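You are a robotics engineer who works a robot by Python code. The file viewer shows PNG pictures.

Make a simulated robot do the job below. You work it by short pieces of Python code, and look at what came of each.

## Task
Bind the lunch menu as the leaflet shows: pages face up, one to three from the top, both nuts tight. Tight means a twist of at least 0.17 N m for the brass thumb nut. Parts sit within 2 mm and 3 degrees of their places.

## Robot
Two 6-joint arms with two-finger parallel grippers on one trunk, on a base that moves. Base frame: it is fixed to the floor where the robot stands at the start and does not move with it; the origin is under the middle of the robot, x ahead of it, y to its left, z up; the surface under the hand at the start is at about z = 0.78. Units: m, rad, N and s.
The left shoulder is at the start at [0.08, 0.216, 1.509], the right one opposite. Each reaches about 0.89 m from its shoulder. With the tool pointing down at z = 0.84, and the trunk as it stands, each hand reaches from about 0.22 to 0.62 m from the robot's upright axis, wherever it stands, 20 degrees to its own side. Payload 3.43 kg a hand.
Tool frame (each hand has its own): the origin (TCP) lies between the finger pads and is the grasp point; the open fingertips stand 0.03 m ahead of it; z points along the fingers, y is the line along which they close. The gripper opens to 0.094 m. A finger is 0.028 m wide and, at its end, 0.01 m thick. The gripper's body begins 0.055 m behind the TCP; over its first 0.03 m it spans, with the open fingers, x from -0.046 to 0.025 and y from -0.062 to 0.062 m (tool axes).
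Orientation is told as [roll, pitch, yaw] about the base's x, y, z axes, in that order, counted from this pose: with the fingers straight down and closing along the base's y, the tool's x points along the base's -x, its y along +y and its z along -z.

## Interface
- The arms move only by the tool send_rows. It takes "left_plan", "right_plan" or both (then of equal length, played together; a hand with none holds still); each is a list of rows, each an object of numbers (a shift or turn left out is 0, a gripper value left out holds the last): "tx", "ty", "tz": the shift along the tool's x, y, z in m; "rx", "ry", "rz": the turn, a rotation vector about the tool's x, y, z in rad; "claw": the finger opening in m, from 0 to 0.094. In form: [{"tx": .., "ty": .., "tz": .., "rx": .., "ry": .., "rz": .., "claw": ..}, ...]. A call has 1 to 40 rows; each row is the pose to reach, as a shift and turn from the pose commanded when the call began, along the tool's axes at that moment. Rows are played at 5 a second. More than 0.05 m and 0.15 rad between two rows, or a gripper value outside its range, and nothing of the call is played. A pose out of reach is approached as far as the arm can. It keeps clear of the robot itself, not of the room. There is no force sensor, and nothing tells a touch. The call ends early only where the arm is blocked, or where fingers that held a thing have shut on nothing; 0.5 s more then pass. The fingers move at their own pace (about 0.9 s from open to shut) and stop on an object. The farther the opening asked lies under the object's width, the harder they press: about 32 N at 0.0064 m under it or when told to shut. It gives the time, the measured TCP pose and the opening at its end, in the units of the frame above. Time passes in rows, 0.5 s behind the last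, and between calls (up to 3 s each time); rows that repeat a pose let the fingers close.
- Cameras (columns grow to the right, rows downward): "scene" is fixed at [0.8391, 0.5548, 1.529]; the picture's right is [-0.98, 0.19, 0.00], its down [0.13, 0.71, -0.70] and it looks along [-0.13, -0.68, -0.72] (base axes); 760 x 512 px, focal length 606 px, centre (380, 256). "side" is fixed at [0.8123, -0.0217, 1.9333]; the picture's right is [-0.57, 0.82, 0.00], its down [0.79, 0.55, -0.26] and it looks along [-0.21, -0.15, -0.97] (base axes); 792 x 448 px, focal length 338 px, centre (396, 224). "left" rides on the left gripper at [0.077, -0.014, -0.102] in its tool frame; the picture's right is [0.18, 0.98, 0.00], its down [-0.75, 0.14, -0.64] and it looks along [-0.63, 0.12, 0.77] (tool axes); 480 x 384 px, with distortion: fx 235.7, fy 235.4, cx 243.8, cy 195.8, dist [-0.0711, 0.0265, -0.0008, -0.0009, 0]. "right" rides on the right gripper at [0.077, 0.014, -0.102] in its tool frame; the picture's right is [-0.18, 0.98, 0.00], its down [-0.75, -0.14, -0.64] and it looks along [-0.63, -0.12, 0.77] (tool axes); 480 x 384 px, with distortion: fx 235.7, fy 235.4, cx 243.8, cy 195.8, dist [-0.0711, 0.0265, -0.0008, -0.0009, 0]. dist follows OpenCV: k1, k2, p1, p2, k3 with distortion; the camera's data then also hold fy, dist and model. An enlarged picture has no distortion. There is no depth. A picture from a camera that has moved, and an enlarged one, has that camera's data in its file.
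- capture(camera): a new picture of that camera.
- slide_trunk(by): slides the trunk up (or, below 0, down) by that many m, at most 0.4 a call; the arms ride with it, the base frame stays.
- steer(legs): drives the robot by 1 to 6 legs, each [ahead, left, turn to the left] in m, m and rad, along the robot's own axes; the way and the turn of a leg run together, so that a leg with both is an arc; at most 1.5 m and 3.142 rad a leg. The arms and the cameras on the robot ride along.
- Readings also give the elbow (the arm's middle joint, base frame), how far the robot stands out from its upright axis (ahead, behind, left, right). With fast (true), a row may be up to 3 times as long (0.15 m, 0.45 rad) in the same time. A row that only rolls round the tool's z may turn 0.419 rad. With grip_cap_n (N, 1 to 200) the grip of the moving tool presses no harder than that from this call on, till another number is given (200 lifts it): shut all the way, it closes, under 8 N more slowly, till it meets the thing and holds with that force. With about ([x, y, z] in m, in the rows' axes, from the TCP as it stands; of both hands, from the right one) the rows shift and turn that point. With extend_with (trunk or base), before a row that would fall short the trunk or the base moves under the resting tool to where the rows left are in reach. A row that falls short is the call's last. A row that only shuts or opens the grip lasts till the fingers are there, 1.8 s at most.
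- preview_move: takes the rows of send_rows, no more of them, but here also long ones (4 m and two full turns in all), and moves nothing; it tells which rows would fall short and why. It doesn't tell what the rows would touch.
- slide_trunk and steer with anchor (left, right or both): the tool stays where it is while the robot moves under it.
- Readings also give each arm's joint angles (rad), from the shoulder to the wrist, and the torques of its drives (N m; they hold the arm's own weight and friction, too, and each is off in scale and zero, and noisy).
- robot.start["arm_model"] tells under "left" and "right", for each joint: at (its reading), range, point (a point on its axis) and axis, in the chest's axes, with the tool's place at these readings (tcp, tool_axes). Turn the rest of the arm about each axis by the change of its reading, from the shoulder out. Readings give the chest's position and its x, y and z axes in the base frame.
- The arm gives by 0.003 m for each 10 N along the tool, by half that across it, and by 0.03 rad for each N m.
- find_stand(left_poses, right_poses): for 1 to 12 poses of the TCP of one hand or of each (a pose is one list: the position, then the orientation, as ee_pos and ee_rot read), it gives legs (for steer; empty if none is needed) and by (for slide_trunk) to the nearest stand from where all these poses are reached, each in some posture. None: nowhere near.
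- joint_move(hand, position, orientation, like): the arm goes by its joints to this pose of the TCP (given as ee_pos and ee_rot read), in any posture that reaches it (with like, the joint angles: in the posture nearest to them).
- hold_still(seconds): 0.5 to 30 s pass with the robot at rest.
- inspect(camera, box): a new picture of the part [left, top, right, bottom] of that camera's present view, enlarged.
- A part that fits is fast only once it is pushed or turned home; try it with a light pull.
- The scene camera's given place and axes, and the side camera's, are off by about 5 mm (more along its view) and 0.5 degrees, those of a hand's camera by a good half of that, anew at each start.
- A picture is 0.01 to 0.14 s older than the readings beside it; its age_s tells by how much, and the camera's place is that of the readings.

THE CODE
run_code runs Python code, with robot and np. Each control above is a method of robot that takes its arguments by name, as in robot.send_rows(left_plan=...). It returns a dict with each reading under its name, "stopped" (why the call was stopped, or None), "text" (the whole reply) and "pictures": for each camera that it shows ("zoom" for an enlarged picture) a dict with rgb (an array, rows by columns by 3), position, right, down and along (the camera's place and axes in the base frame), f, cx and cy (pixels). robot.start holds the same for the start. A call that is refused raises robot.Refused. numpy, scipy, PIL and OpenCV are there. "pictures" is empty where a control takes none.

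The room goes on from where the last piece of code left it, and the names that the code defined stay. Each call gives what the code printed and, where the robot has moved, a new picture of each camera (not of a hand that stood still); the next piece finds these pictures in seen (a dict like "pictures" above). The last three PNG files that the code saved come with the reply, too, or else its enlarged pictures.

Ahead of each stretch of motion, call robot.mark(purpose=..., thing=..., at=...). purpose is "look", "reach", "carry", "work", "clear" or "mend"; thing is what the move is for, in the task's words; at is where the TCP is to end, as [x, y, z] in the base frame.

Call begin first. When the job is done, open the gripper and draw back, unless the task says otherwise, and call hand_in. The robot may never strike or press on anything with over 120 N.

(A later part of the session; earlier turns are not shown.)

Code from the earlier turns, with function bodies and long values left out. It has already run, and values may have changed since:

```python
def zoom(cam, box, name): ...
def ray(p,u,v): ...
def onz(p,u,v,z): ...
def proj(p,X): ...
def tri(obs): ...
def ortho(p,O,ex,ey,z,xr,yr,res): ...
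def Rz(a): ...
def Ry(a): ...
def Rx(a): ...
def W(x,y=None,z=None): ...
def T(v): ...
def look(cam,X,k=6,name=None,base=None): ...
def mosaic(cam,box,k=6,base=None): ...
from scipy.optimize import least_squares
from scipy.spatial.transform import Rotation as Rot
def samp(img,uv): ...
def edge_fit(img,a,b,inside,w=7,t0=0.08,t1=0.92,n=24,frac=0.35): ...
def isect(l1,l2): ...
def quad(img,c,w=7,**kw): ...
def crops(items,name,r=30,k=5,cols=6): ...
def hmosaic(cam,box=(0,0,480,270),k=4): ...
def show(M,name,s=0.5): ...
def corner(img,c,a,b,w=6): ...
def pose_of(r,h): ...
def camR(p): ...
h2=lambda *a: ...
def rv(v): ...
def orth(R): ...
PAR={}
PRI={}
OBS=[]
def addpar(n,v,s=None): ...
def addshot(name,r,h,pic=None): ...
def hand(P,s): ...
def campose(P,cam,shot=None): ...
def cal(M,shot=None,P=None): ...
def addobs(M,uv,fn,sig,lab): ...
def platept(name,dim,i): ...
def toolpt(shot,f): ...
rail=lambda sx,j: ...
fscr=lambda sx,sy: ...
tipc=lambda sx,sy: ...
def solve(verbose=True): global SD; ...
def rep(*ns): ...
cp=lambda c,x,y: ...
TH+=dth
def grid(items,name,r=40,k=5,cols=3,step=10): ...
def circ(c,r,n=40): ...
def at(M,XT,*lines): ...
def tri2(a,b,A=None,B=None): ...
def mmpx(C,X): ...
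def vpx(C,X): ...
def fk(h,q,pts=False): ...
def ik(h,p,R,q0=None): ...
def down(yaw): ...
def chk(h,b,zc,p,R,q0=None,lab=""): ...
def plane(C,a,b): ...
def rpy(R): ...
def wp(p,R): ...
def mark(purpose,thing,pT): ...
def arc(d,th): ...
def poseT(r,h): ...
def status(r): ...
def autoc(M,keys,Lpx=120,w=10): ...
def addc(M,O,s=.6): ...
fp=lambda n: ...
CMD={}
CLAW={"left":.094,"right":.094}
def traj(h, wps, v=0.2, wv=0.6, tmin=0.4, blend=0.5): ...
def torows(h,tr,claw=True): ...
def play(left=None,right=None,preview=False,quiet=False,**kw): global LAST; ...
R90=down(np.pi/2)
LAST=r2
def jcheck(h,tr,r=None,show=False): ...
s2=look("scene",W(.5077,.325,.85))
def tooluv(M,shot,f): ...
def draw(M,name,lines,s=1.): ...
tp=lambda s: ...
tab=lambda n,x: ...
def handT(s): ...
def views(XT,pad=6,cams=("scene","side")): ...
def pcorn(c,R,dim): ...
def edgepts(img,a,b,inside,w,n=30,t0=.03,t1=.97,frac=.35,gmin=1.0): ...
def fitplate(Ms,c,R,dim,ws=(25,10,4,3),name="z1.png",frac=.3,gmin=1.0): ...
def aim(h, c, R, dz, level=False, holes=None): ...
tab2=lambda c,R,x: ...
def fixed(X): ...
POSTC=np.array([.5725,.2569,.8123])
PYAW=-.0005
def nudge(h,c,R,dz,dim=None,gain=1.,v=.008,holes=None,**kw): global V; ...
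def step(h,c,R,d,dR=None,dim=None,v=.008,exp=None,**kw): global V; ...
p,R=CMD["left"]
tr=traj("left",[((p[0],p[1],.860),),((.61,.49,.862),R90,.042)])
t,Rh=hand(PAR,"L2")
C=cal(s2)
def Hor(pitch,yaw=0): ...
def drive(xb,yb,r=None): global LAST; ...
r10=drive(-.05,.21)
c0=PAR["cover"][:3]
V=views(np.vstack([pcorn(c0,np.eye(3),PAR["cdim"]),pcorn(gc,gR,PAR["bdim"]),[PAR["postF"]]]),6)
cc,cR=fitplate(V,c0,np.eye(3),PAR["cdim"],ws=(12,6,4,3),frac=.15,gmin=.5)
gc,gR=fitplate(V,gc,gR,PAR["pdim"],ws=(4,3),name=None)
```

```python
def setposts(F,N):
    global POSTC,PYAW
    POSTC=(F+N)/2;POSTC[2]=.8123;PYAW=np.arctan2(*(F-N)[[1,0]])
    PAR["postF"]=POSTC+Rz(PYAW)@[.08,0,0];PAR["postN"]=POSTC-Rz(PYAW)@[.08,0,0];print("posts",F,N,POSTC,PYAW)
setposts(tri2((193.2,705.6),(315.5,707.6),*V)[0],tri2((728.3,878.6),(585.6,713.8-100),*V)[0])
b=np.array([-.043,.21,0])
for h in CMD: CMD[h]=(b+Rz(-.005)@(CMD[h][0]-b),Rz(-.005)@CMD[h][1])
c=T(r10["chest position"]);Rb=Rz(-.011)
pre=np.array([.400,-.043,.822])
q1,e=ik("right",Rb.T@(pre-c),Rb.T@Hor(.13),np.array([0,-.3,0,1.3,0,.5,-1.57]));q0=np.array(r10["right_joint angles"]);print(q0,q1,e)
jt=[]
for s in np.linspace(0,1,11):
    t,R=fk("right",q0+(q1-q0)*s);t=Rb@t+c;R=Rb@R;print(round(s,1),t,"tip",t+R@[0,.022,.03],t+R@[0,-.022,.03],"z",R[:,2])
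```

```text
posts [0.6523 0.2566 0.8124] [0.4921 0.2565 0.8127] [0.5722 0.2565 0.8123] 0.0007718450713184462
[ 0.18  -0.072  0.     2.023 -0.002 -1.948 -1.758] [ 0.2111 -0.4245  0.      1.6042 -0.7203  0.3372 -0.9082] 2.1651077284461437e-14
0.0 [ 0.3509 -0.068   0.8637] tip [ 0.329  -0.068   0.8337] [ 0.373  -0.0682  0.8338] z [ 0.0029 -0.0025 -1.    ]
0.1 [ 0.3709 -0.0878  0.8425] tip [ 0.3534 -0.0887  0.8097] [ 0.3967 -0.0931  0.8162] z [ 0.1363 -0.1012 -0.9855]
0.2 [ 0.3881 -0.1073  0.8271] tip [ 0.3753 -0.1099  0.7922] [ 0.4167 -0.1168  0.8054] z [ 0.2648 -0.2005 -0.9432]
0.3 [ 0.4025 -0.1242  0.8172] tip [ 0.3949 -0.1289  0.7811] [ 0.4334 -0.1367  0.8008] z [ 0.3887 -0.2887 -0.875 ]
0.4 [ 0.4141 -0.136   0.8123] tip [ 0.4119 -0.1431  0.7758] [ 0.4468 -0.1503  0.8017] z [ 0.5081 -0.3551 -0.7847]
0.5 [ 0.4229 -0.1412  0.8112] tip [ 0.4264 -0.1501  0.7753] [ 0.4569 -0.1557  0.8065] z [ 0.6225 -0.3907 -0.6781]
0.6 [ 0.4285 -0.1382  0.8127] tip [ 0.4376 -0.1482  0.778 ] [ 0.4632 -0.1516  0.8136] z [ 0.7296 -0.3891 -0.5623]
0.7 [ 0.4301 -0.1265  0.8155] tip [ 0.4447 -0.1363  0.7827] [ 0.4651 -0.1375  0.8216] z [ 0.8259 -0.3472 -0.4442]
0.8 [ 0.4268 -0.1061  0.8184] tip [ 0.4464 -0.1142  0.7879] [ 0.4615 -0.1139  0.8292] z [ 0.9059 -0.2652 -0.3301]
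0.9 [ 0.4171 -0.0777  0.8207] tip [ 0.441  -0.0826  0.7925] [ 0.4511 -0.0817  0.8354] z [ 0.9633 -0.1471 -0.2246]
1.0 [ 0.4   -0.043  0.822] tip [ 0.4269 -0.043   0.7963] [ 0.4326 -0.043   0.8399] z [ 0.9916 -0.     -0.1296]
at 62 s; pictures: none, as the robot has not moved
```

```python
sm=lambda x:(lambda u:u*u*(3-2*u))(np.clip(x,0,1))
p0,R0=CMD["right"];sh=c+Rb@np.array([.0796,-.2155,0]);pre=np.array([.410,-.043,.8125])
tr=[];N=22
for i in range(1,N+1):
    s=i/N;p=p0+(pre-p0)*np.array([sm(s)**1.5,sm(s),sm(s)])
    a=sm(s/.8);pit=np.pi/2+(.13-np.pi/2)*a
    az=np.arctan2(p[1]-sh[1],p[0]-sh[0]);az0=np.arctan2(p0[1]-sh[1],p0[0]-sh[0])
    roll0=Rot.from_matrix(Hor(np.pi/2,az0).T@R0).as_rotvec()
    R=Hor(pit,az*(1-sm((s-.7)/.3)))@rv(roll0*(1-a))
    tr.append((p,R,CLAW["right"]))
jcheck("right",tr,show=True);play(right=tr,preview=True)
```

```text
[ 0.3494 -0.0673  0.8617] [ 0.18 -0.09  2.03  0.   -1.93 -1.76] 0.0 [ 0.04 -0.01  0.99]
[ 0.3496 -0.0669  0.8608] [ 0.18 -0.11  2.05  0.   -1.89 -1.75] 0.0 [ 0.04 -0.01  0.98]
[ 0.3501 -0.0662  0.8595] [ 0.18 -0.14  2.07  0.   -1.82 -1.75] 0.0 [ 0.02 -0.    0.99]
[ 0.351  -0.0653  0.8577] [ 0.18 -0.19  2.1   0.   -1.73 -1.74] 0.0 [ 0.01 -0.    0.99]
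[ 0.3523 -0.0643  0.8555] [ 0.17 -0.24  2.13  0.   -1.61 -1.72] 0.0 [-0.01  0.    0.99]
[ 0.3541 -0.063   0.853 ] [ 0.17 -0.3   2.15  0.   -1.46 -1.71] 0.0 [-0.03  0.01  0.99]
[ 0.3565 -0.0616  0.8502] [ 0.16 -0.36  2.15  0.   -1.29 -1.7 ] 0.0 [-0.05  0.01  1.  ]
[ 0.3594 -0.0601  0.8471] [ 0.16 -0.42  2.14  0.   -1.1  -1.68] 0.0 [-0.07  0.01  1.  ]
[ 0.3628 -0.0585  0.8439] [ 0.15 -0.46  2.11  0.   -0.9  -1.66] 0.0 [-0.09  0.01  1.01]
[ 0.3666 -0.0569  0.8406] [ 0.15 -0.5   2.06  0.   -0.7  -1.65] 0.0 [-0.1   0.01  1.01]
[ 0.3708 -0.0552  0.8372] [ 0.14 -0.52  2.    0.   -0.5  -1.63] 0.0 [-0.11  0.01  1.02]
[ 0.3753 -0.0536  0.8339] [ 0.13 -0.52  1.93  0.01 -0.31 -1.62] 0.0 [-0.11  0.01  1.02]
[ 0.3801 -0.0519  0.8306] [ 0.13 -0.51  1.85  0.01 -0.14 -1.62] 0.0 [-0.11  0.01  1.02]
[ 0.3849 -0.0504  0.8274] [ 0.12 -0.5   1.77 -0.25  0.01 -1.34] 0.0 [-0.1   0.01  1.01]
[ 0.3896 -0.0489  0.8243] [ 0.11 -0.47  1.7  -0.02  0.13 -1.57] 0.0 [-0.09  0.01  1.01]
[ 0.3942 -0.0475  0.8215] [ 0.11 -0.45  1.64 -0.04  0.22 -1.54] 0.0 [-0.09  0.01  1.01]
[ 0.3985 -0.0462  0.819 ] [ 0.12 -0.43  1.6  -0.14  0.27 -1.44] 0.0 [-0.08  0.01  1.  ]
[ 0.4023 -0.0451  0.8168] [ 0.14 -0.42  1.58 -0.29  0.29 -1.3 ] 0.0 [-0.07  0.01  1.  ]
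[ 0.4054 -0.0442  0.815 ] [ 0.17 -0.41  1.57 -0.44  0.31 -1.17] 0.0 [-0.07  0.01  1.  ]
[ 0.4079 -0.0436  0.8137] [ 0.19 -0.4   1.56 -0.56  0.32 -1.06] 0.0 [-0.07  0.01  1.  ]
[ 0.4095 -0.0431  0.8128] [ 0.2  -0.39  1.55 -0.63  0.34 -0.99] 0.0 [-0.06  0.01  1.  ]
[ 0.41   -0.043   0.8125] [ 0.2  -0.39  1.55 -0.66  0.35 -0.97] 0.0 [-0.06  0.02  1.  ]
right min [ 0.111 -0.521  1.549 -0.66  -1.932 -1.759] max [ 0.205 -0.086  2.149  0.015  0.347 -0.968] err 0.0
22 rows: every row is in reach
at 62 s; pictures: scene, side
```

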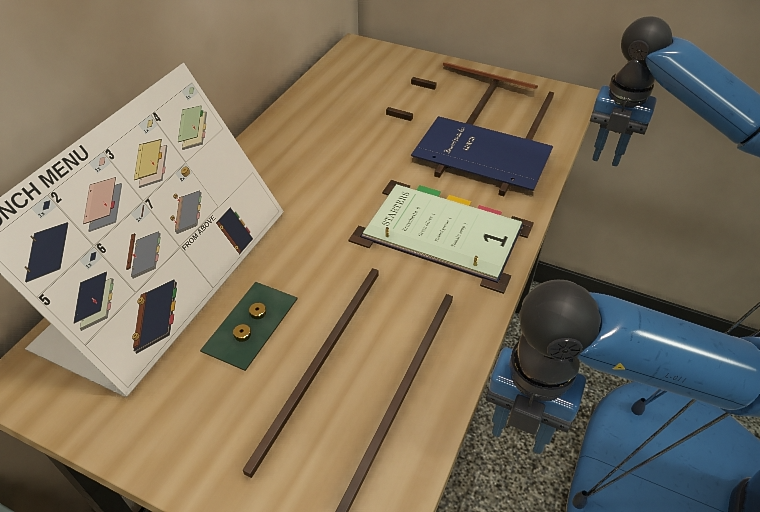

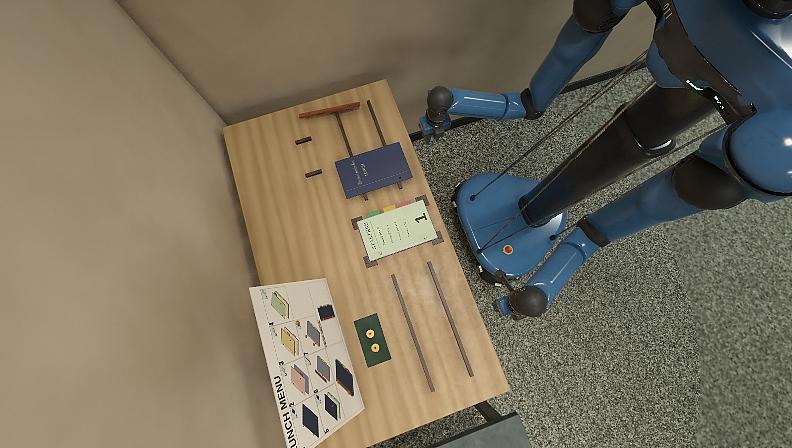

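```python
r11=play(right=tr)
MR4=hmosaic("right",(0,0,480,240));addshot("R4",r11,"right",MR4);MR4["shot"]="R4"
s4=look("scene",W(.41,-.043,.81));d4=look("side",W(.41,-.043,.81))
K=W(pcorn(cc,cR,PAR["cdim"]))
draw(s4,"z1.png",tp("R4"),1.6);draw(d4,"z2.png",tp("R4"),1.6);draw(MR4,"z3.png",tp("R4")+[K[[2,3]],K[[2,3]]-[0,0,.004]],.6)
```

```text
t 66.7 rows 22 chest z 1.3475
  right [ 0.4076 -0.0422  0.8134] [-1.446   0.002   1.5627] err mm [-2.4  0.8  0.9] mrad [-2.  -5.2 -8.1] w 0.0246 
    q [0.185, -0.382, 0.0, 1.543, -0.599, 0.339, -1.026] tau [-0.73, 2.21, 0.27, 10.3, 0.34, 1.46, -0.08]
at 67 s; pictures: scene, right, side, z1.png, z2.png, z3.png
```

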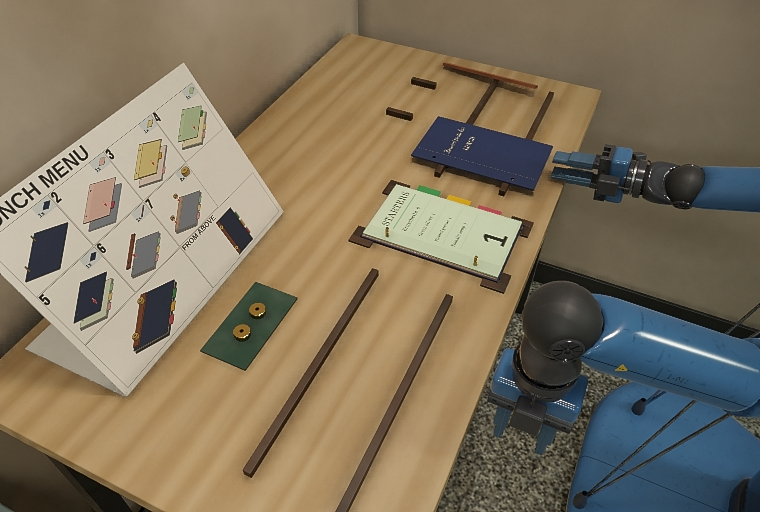

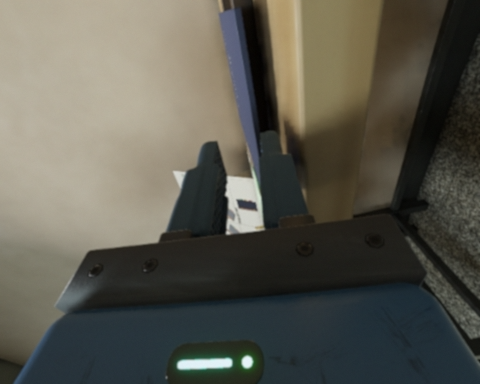

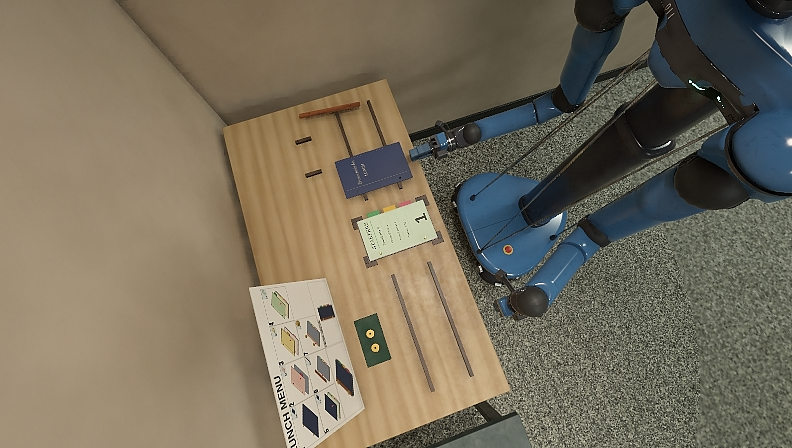

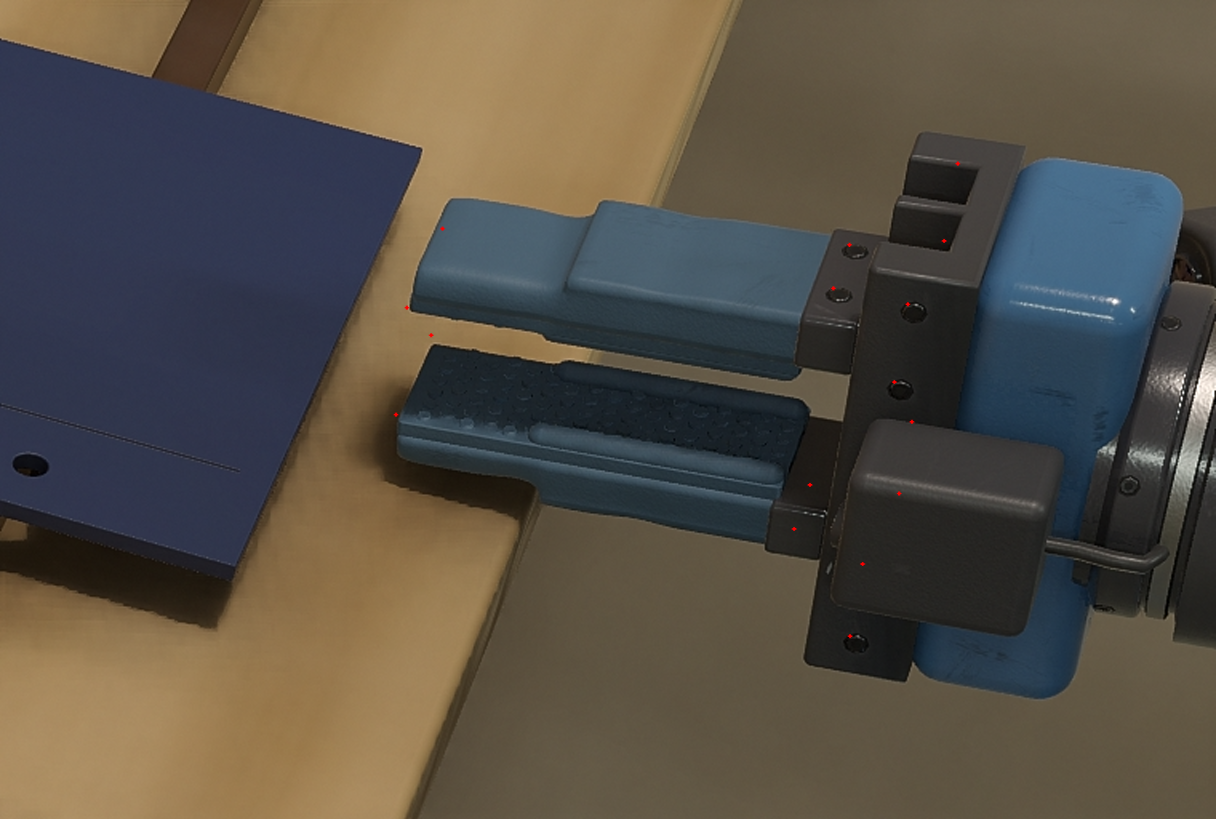

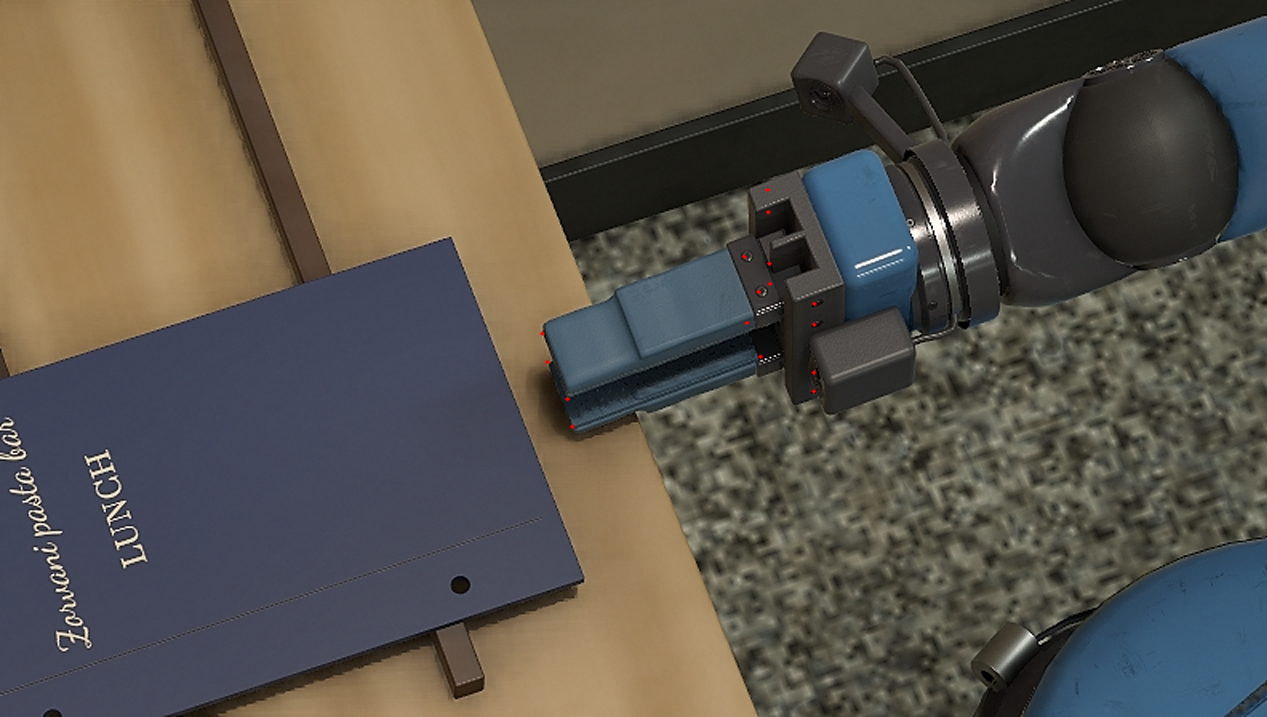

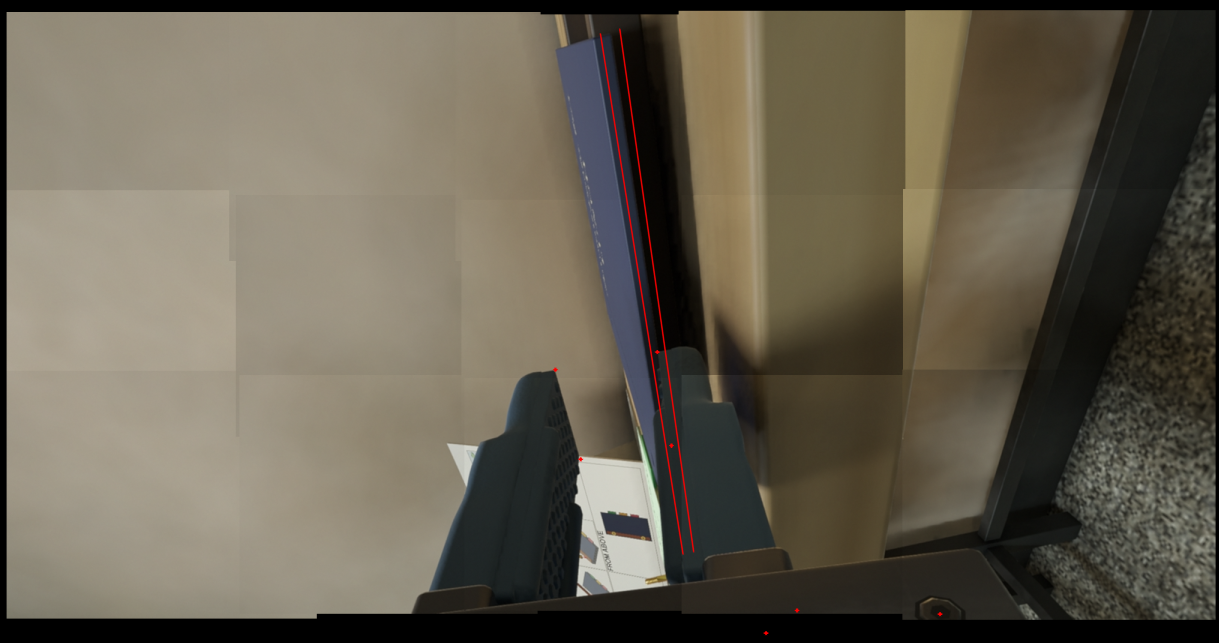

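```python
for uv,f in[((855,251),fscr(1,-1)),((839,295),fscr(-1,-1)),((914,312),rail(-1,0)),((900,389),rail(-1,1)),((856,643),rail(-1,3))]: addobs(s4,np.array(uv)/1.6,toolpt("R4",f),.7,"r")
for uv,f in[((748,257),fscr(1,-1)),((763,292),fscr(-1,-1))]: addobs(d4,np.array(uv)/1.6,toolpt("R4",f),.7,"r")
addobs(MR4,np.array((594,39))/.6,platept("cover","cdim",2),2,"c");addobs(MR4,np.array((557,49))/.6,platept("cover","cdim",1),2,"c")
keep={n:PAR[n].copy() for n in("postF","postN","scene","side")}
def solve_shot(s):
    ob=[o for o in OBS if o[1]==s or o[0] in("scene","side")]
    def res(x):
        P=dict(PAR);P[s]=x;out=[]
        for cam,shot,xy,fn,sig,lab,f in ob:
            t,R=campose(P,cam,shot);q=(fn(P)-t)@R;out.append((q[:2]/q[2]-xy)/sig)
        return np.r_[np.concatenate(out),x/PRI[s][1]/1.3]
    r0=res(np.zeros(6));r1=res(np.ones(6)*1e-3);k=np.abs(r0-r1)>1e-9
    z=least_squares(lambda x:res(x)[k],np.zeros(6),x_scale=1e-3);PAR[s]=z.x;print("fit",z.x,"res",z.fun.round(1))
solve_shot("R4");t,R=handT("R4");print(t,"cmd",CMD["right"][0],Rot.from_matrix(R@CMD["right"][1].T).as_rotvec())
for n,x in dict(padtip=[0,.0123,.03],tipbottom=[0,.0226,.028],thick=[0,.0268,.002]).items(): print(n,t+R@x)
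```

```text
fit [-0.0013  0.0006 -0.0013 -0.0007 -0.0003  0.0001] res [ 0.4  0.5  0.3  0.2 -0.1 -0.5  0.3  0.  -0.3 -0.4 -0.6 -0.3 -1.2 -0.1  0.2 -1.  -0.5  0.8 -1.4  0.6 -1.5 -0.4 -0.2  0.1]
[ 0.4072 -0.0421  0.812 ] cmd [ 0.41   -0.043   0.8125] [-0.0033 -0.0058 -0.0071]
padtip [ 0.4354 -0.0423  0.796 ]
tipbottom [ 0.4322 -0.0423  0.7861]
thick [ 0.4059 -0.0422  0.7851]
at 67 s; pictures: none, as the robot has not moved
```

```python
p,R=CMD["right"]
def about(p,R,R2,x,d=(0,0,0)): return p+R@x+np.array(d)-R2@x
Ra=Hor(.16);pa=about(p,R,Ra,[0,.0268,.002],[.004,-.0008,-.0047]);pb=pa+[.0345,0,0]
Rc=Hor(.07);pc_=about(pb,Ra,Rc,[0,.0123,.010],[0,0,.002])
tr=traj("right",[(pa,Ra),(pb,),(pc_,Rc)],v=.025,wv=.2,blend=.3)
if jcheck("right",tr):
    mark("reach","front cover",pc_)
    r12=play(right=tr)
    s4=look("scene",W(.45,-.043,.80),6,"z2.png")
    V=views(pcorn(cc,cR,PAR["cdim"]),8)
    cc,cR=fitplate(V,cc+[0,0,.001],Ry(.015),PAR["cdim"],ws=(20,10,4,3),frac=.15,gmin=.5)
```

```text
right min [ 0.172 -0.382  1.415 -0.743  0.274 -1.135] max [ 0.206 -0.272  1.551 -0.481  0.397 -0.885] err 0.0
t 69.6 rows 13 chest z 1.3475
  right [ 0.4453 -0.0432  0.8077] [-1.505   0.002   1.5647] err mm [-2.8  0.6 -1.3] mrad [-2.  -4.2 -6.1] w 0.0249 
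    q [0.161, -0.269, 0.0, 1.407, -0.442, 0.4, -1.175] tau [-0.69, 4.49, 0.04, 10.2, 0.27, 1.89, -0.08]
centre [ 0.581  -0.0424  0.7976] rot mrad [ 2.4 10.9 -5.9] inl 191 / 233 med 0.18
 hole-post mm: far [   9.13 -237.99  -15.45] near [   9.14 -236.92  -13.72]
at 70 s; pictures: scene, right, side, z2.png, z1.png
```

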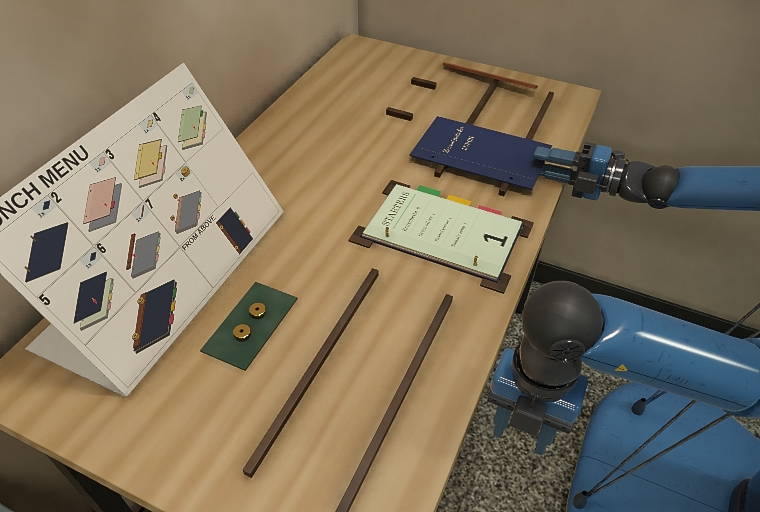

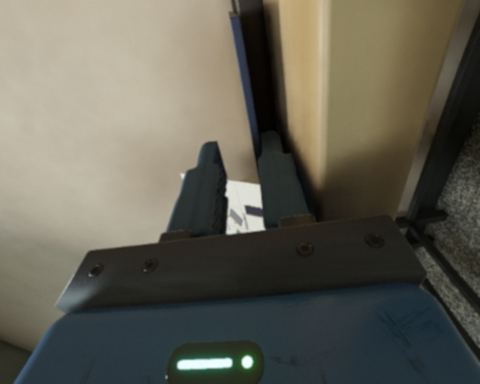

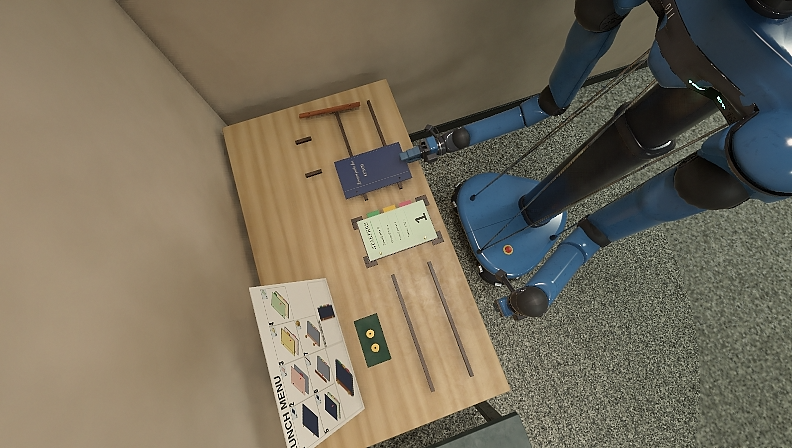

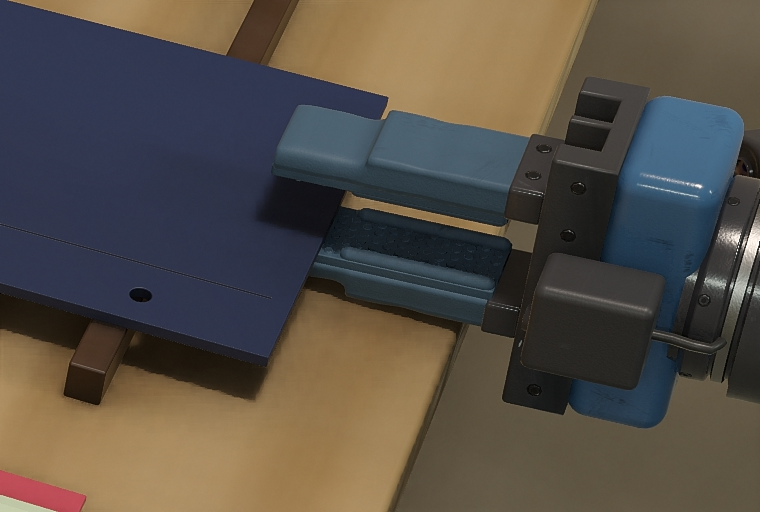

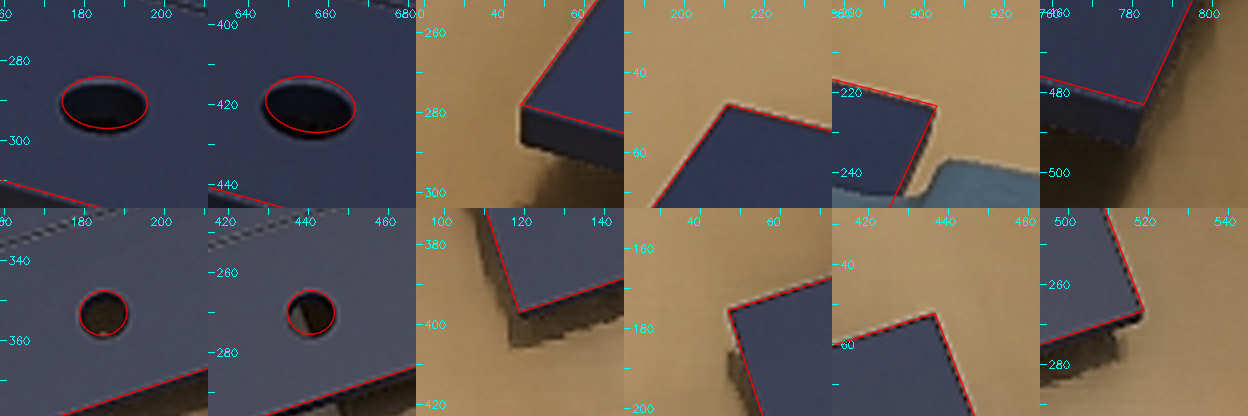

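```python
p,R=CMD["right"]
r=play(right=[(p,R,.018),(p,R,.012),(p,R,0.)])
if .001<r["right_gripper_width"]<.008:
    mark("carry","front cover",(.437,.195,.807))
    tr=traj("right",[(p+[-.002,.012,.021],Hor(0.,.004))],v=.03,wv=.1,blend=.4)
    if jcheck("right",tr):
        r13=play(right=tr)
        c0=np.array([.579,-.030,.830]);V=views(pcorn(c0,np.eye(3),PAR["cdim"]),10);show(V[0],"z2.png",.9)
        cc,cR=fitplate(V,c0,np.eye(3),PAR["cdim"],ws=(25,10,4,3),frac=.15,gmin=.5)
```

```text
t 71.0 rows 3 chest z 1.3475
  right [ 0.4454 -0.0433  0.8078] [-1.505   0.      1.5647] err mm [-2.7  0.5 -1.2] mrad [-0.  -4.2 -6.1] w 0.0033 
    q [0.161, -0.269, 0.0, 1.407, -0.442, 0.4, -1.175] tau [-0.27, 4.32, 0.65, 9.76, 0.17, 1.76, -0.02]
right min [ 0.122 -0.292  1.417 -0.472  0.399 -1.272] max [ 0.171 -0.272  1.454 -0.326  0.428 -1.142] err 0.0
t 72.7 rows 7 chest z 1.3475
  right [ 0.4439 -0.0319  0.8298] [-1.57    0.003   1.5727] err mm [-2.3 -0.1 -0.2] mrad [-3.   0.8 -2.1] w 0.0032 
    q [0.112, -0.293, 0.0, 1.456, -0.305, 0.424, -1.293] tau [-0.09, 3.61, 0.39, 10.78, 0.2, 2.21, -0.03]
centre [ 0.5794 -0.0295  0.8311] rot mrad [ 0.6  6.6 -0.8] inl 167 / 228 med 0.11
 hole-post mm: far [   7.25 -224.64   18.31] near [   7.26 -224.39   19.37]
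at 73 s; pictures: scene, right, side, z2.png, z1.png
```

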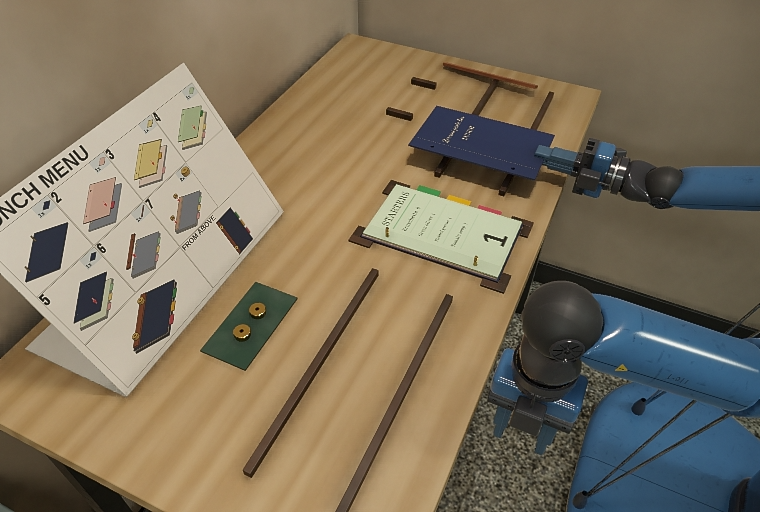

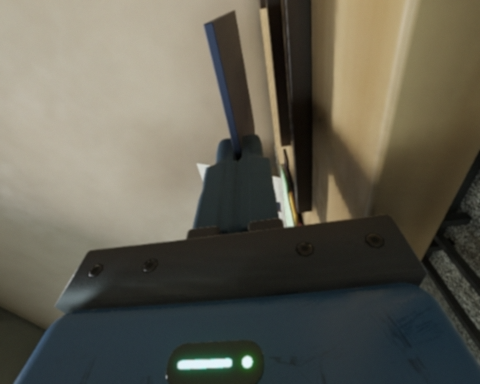

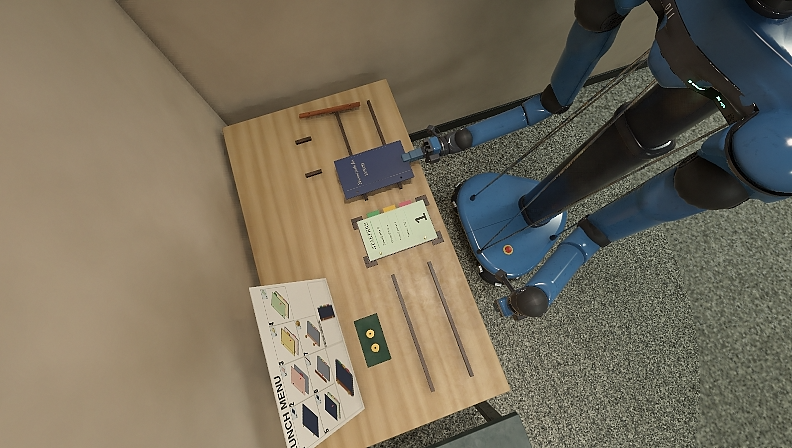

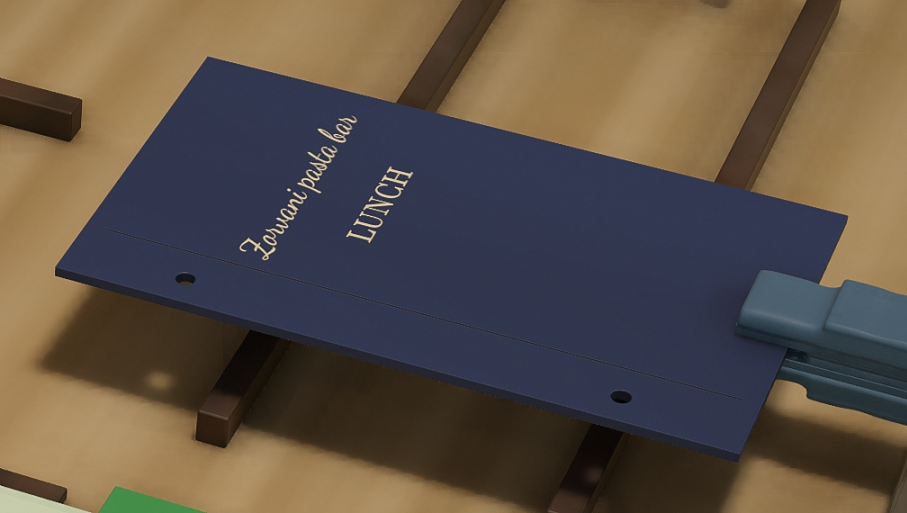

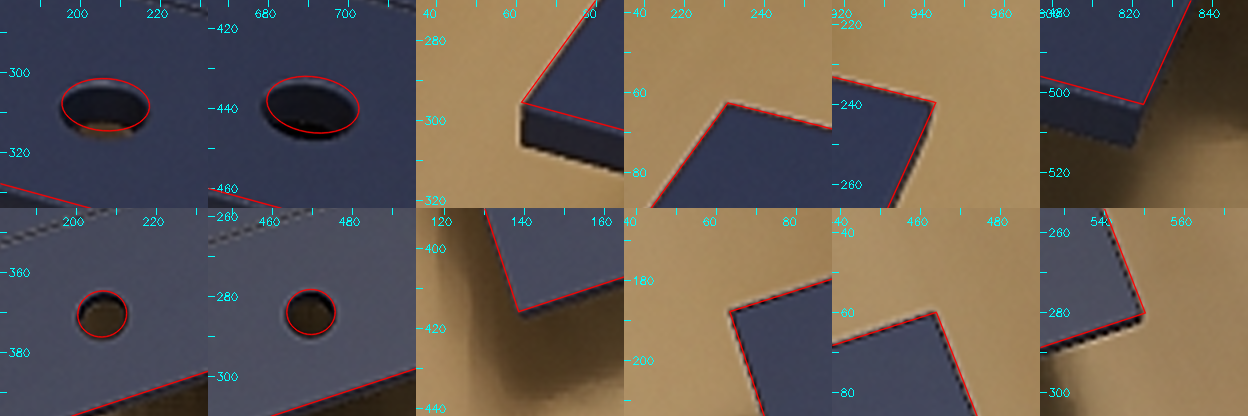

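```python
p,R=aim("right",cc,cR,.0085,level=True);p0=CMD["right"][0]
tr=traj("right",[((p[0],p[1]-.01,p0[2]-.001),R),(p,)],v=.08,blend=.6)
if jcheck("right",tr):
    pv=robot.preview_move(right_plan=torows("right",tr))["text"];print(pv)
    if "every row" in pv:
        r14=play(right=tr)
        c0=POSTC+[0,-.0615,.0085];V=views(pcorn(c0,np.eye(3),PAR["cdim"]),6);show(V[0],"z2.png",.9)
        cc,cR=fitplate(V,c0,np.eye(3),PAR["cdim"],ws=(18,10,4,3),frac=.25,gmin=.5)
```

```text
right min [-0.788 -0.298  1.224 -0.296  0.412 -2.57 ] max [ 0.109 -0.083  1.458  1.164  0.868 -1.3  ] err 0.0
every row is in reach
t 76.9 rows 18 chest z 1.3475
  right [0.4387 0.1922 0.8186] [-1.581   0.004   1.5757] err mm [-0.3 -0.3 -0.2] mrad [-3.4 -3.6 -0.6] w 0.0032 
    q [-0.791, -0.079, 0.0, 1.213, 1.154, 0.871, -2.552] tau [-0.43, 6.94, 0.14, 10.31, -1.31, 1.28, -0.02]
centre [0.5735 0.1948 0.8197] rot mrad [-4.3 -3.1  3.9] inl 176 / 227 med 0.09
 hole-post mm: far [1.04 0.05 7.34] near [ 1.05 -0.45  6.85]
at 77 s; pictures: scene, right, side, z2.png, z1.png
```

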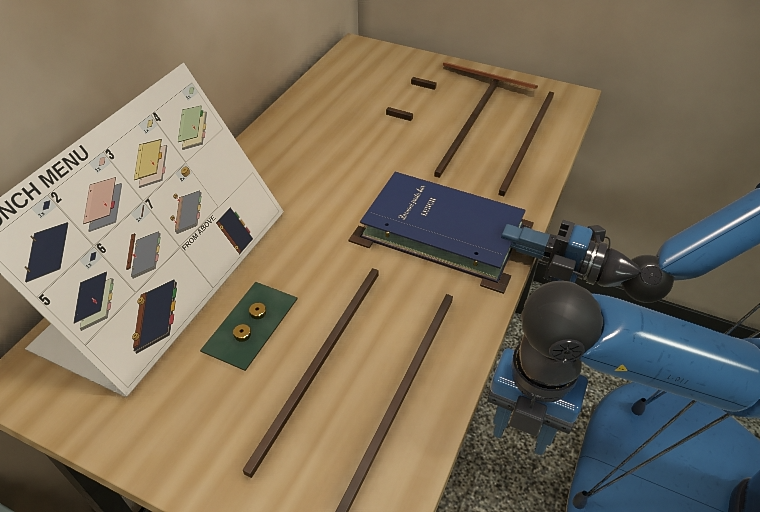

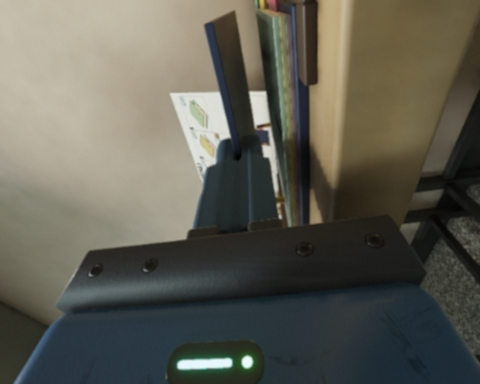

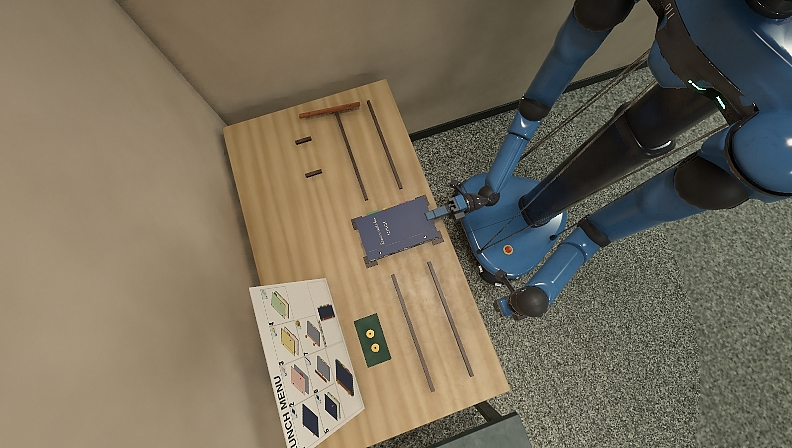

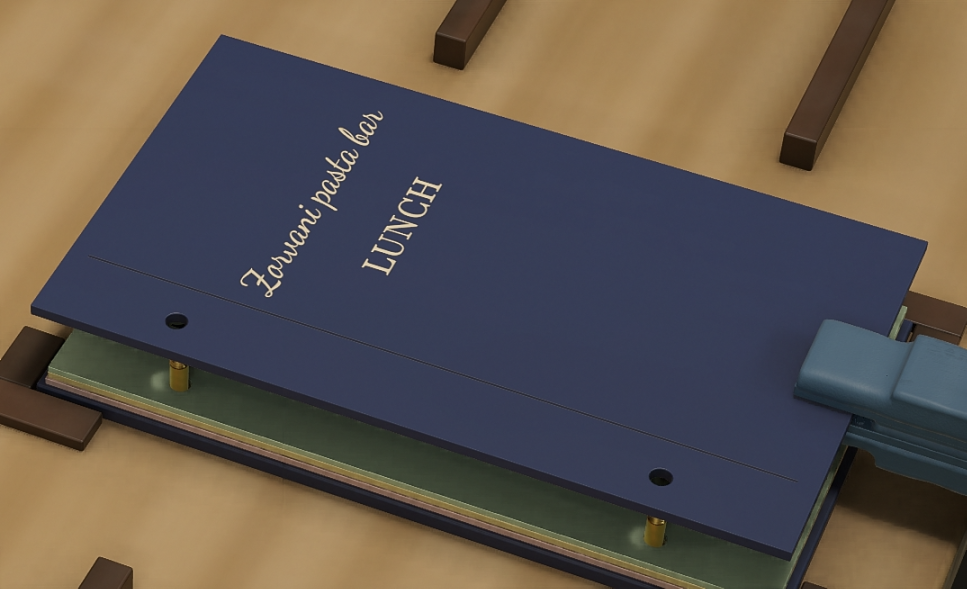

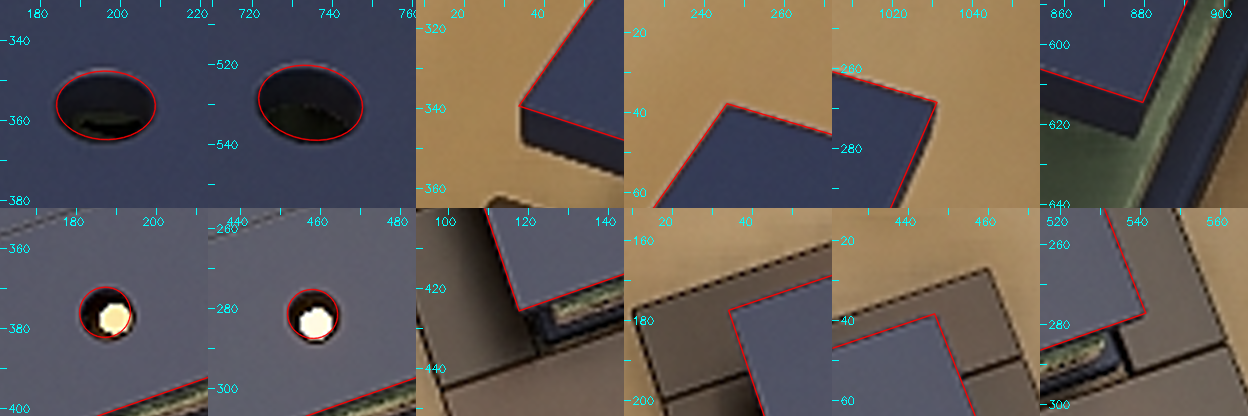

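```python
KW=dict(dim=PAR["cdim"],frac=.25,gmin=.5)
cc,cR=step("right",cc,cR,[-1.,.2,-2.8],**KW)
```

```text
t 78.1 rows 4 chest z 1.3475
  right [0.4385 0.1924 0.8146] [-1.581   0.004   1.5757] err mm [ 0.5 -0.3 -1.4] mrad [-3.4 -3.6 -0.6] w 0.0032 
    q [-0.791, -0.075, 0.0, 1.199, 1.147, 0.874, -2.539] tau [-0.76, 7.39, 0.05, 10.23, -1.14, 1.3, -0.06]
centre [0.5731 0.1941 0.8169] rot mrad [-4.1 -3.   3.6] inl 176 / 228 med 0.09
 hole-post mm: far [ 0.69 -0.68  4.62] near [ 0.69 -1.13  4.13]
at 78 s; pictures: scene, side, z1.png
```

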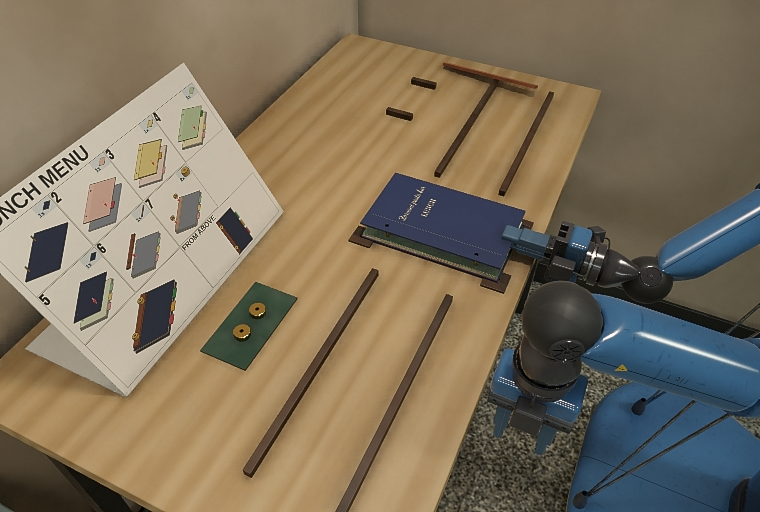

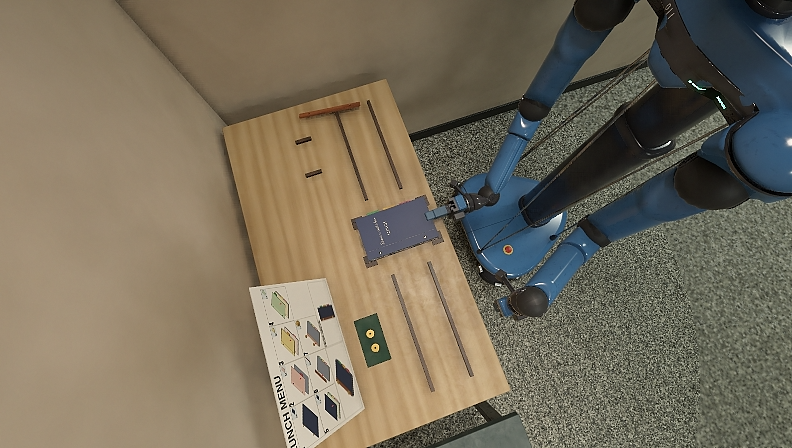

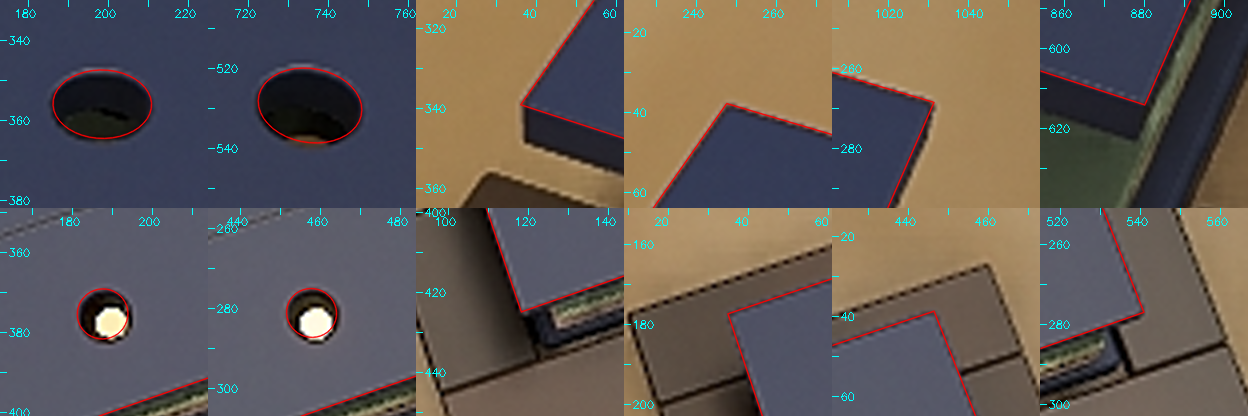

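```python
cc,cR=step("right",cc,cR,[-.5,.6,-1.3],**KW)
```

```text
t 78.9 rows 3 chest z 1.3475
  right [0.4368 0.1922 0.8131] [-1.581   0.004   1.5757] err mm [-0.7 -1.1 -1.6] mrad [-3.4 -3.6 -0.6] w 0.0032 
    q [-0.794, -0.07, 0.0, 1.185, 1.141, 0.883, -2.529] tau [-0.2, 7.59, 0.34, 10.0, -1.13, 1.42, -0.09]
centre [0.5723 0.1948 0.8148] rot mrad [-4.3 -3.7  3.4] inl 177 / 229 med 0.11
 hole-post mm: far [-0.17 -0.06  2.51] near [-0.17 -0.48  1.91]
at 79 s; pictures: scene, side, z1.png
```

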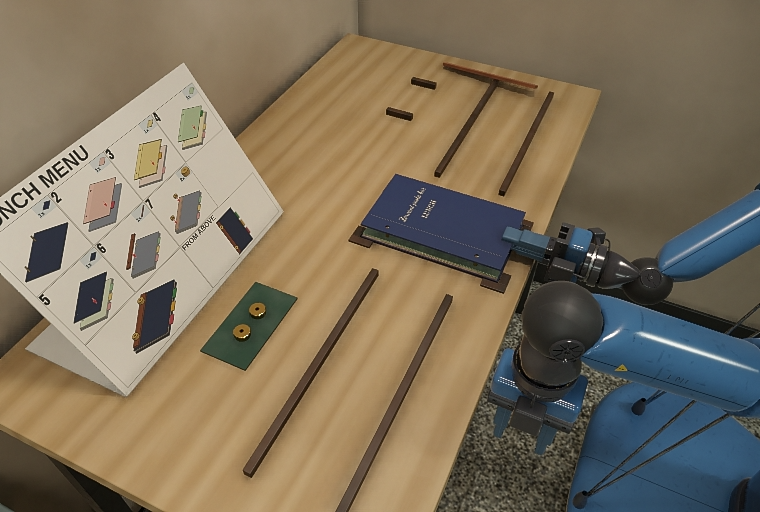

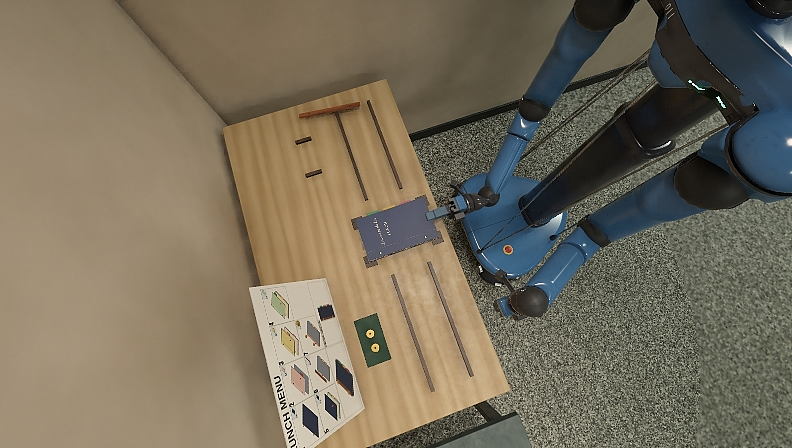

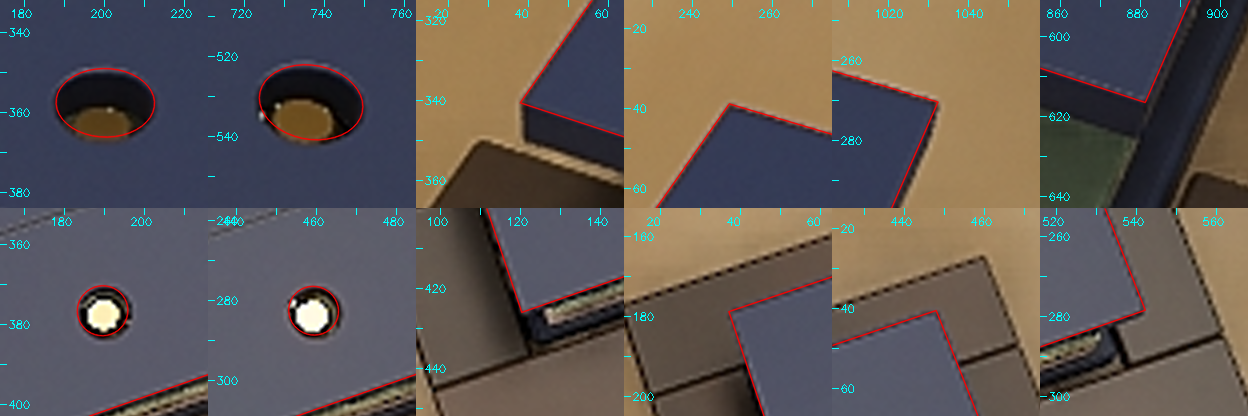

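```python
p,R=CMD["right"];R2=Ry(.055)@R;p2=about(p,R,R2,[0,0,.012],[.0002,0,-.0015])
play(right=traj("right",[(p2,R2)],v=.01,wv=.06,blend=.3))
e=cc+cR@[-.125,0,0];c0=e+Ry(.055)@(cc-e)+[0,0,-.0015];R0=Ry(.055)@cR
V=views(pcorn(c0,R0,PAR["cdim"]),6);show(V[0],"z2.png",.9)
cc,cR=fitplate(V,c0,R0,ws=(18,10,4,3),**KW)
print("near edge",cc+cR@[-.125,0,-.004],"far edge",cc+cR@[.125,0,-.004])
a=zoom("right",[190,90,330,202],"z3.png")
```

```text
t 80.5 rows 7 chest z 1.3475
  right [0.438  0.1927 0.8139] [-1.529   0.002   1.5727] err mm [ 0.4 -0.6  0. ] mrad [-1.7 -6.6 -3.7] w 0.0032 
    q [-0.798, -0.087, 0.0, 1.243, 1.234, 0.845, -2.616] tau [-0.94, 7.12, 0.12, 9.69, -1.27, 1.49, 0.0]
centre [0.5721 0.1949 0.8081] rot mrad [-2.2 46.2  1.8] inl 186 / 229 med 0.13
 hole-post mm: far [-0.36 -0.09 -8.01] near [-0.19 -0.25 -0.62]
near edge [0.447  0.1946 0.8099] far edge [0.6967 0.1951 0.7984]
at 81 s; pictures: scene, side, z2.png, z1.png, z3.png
```

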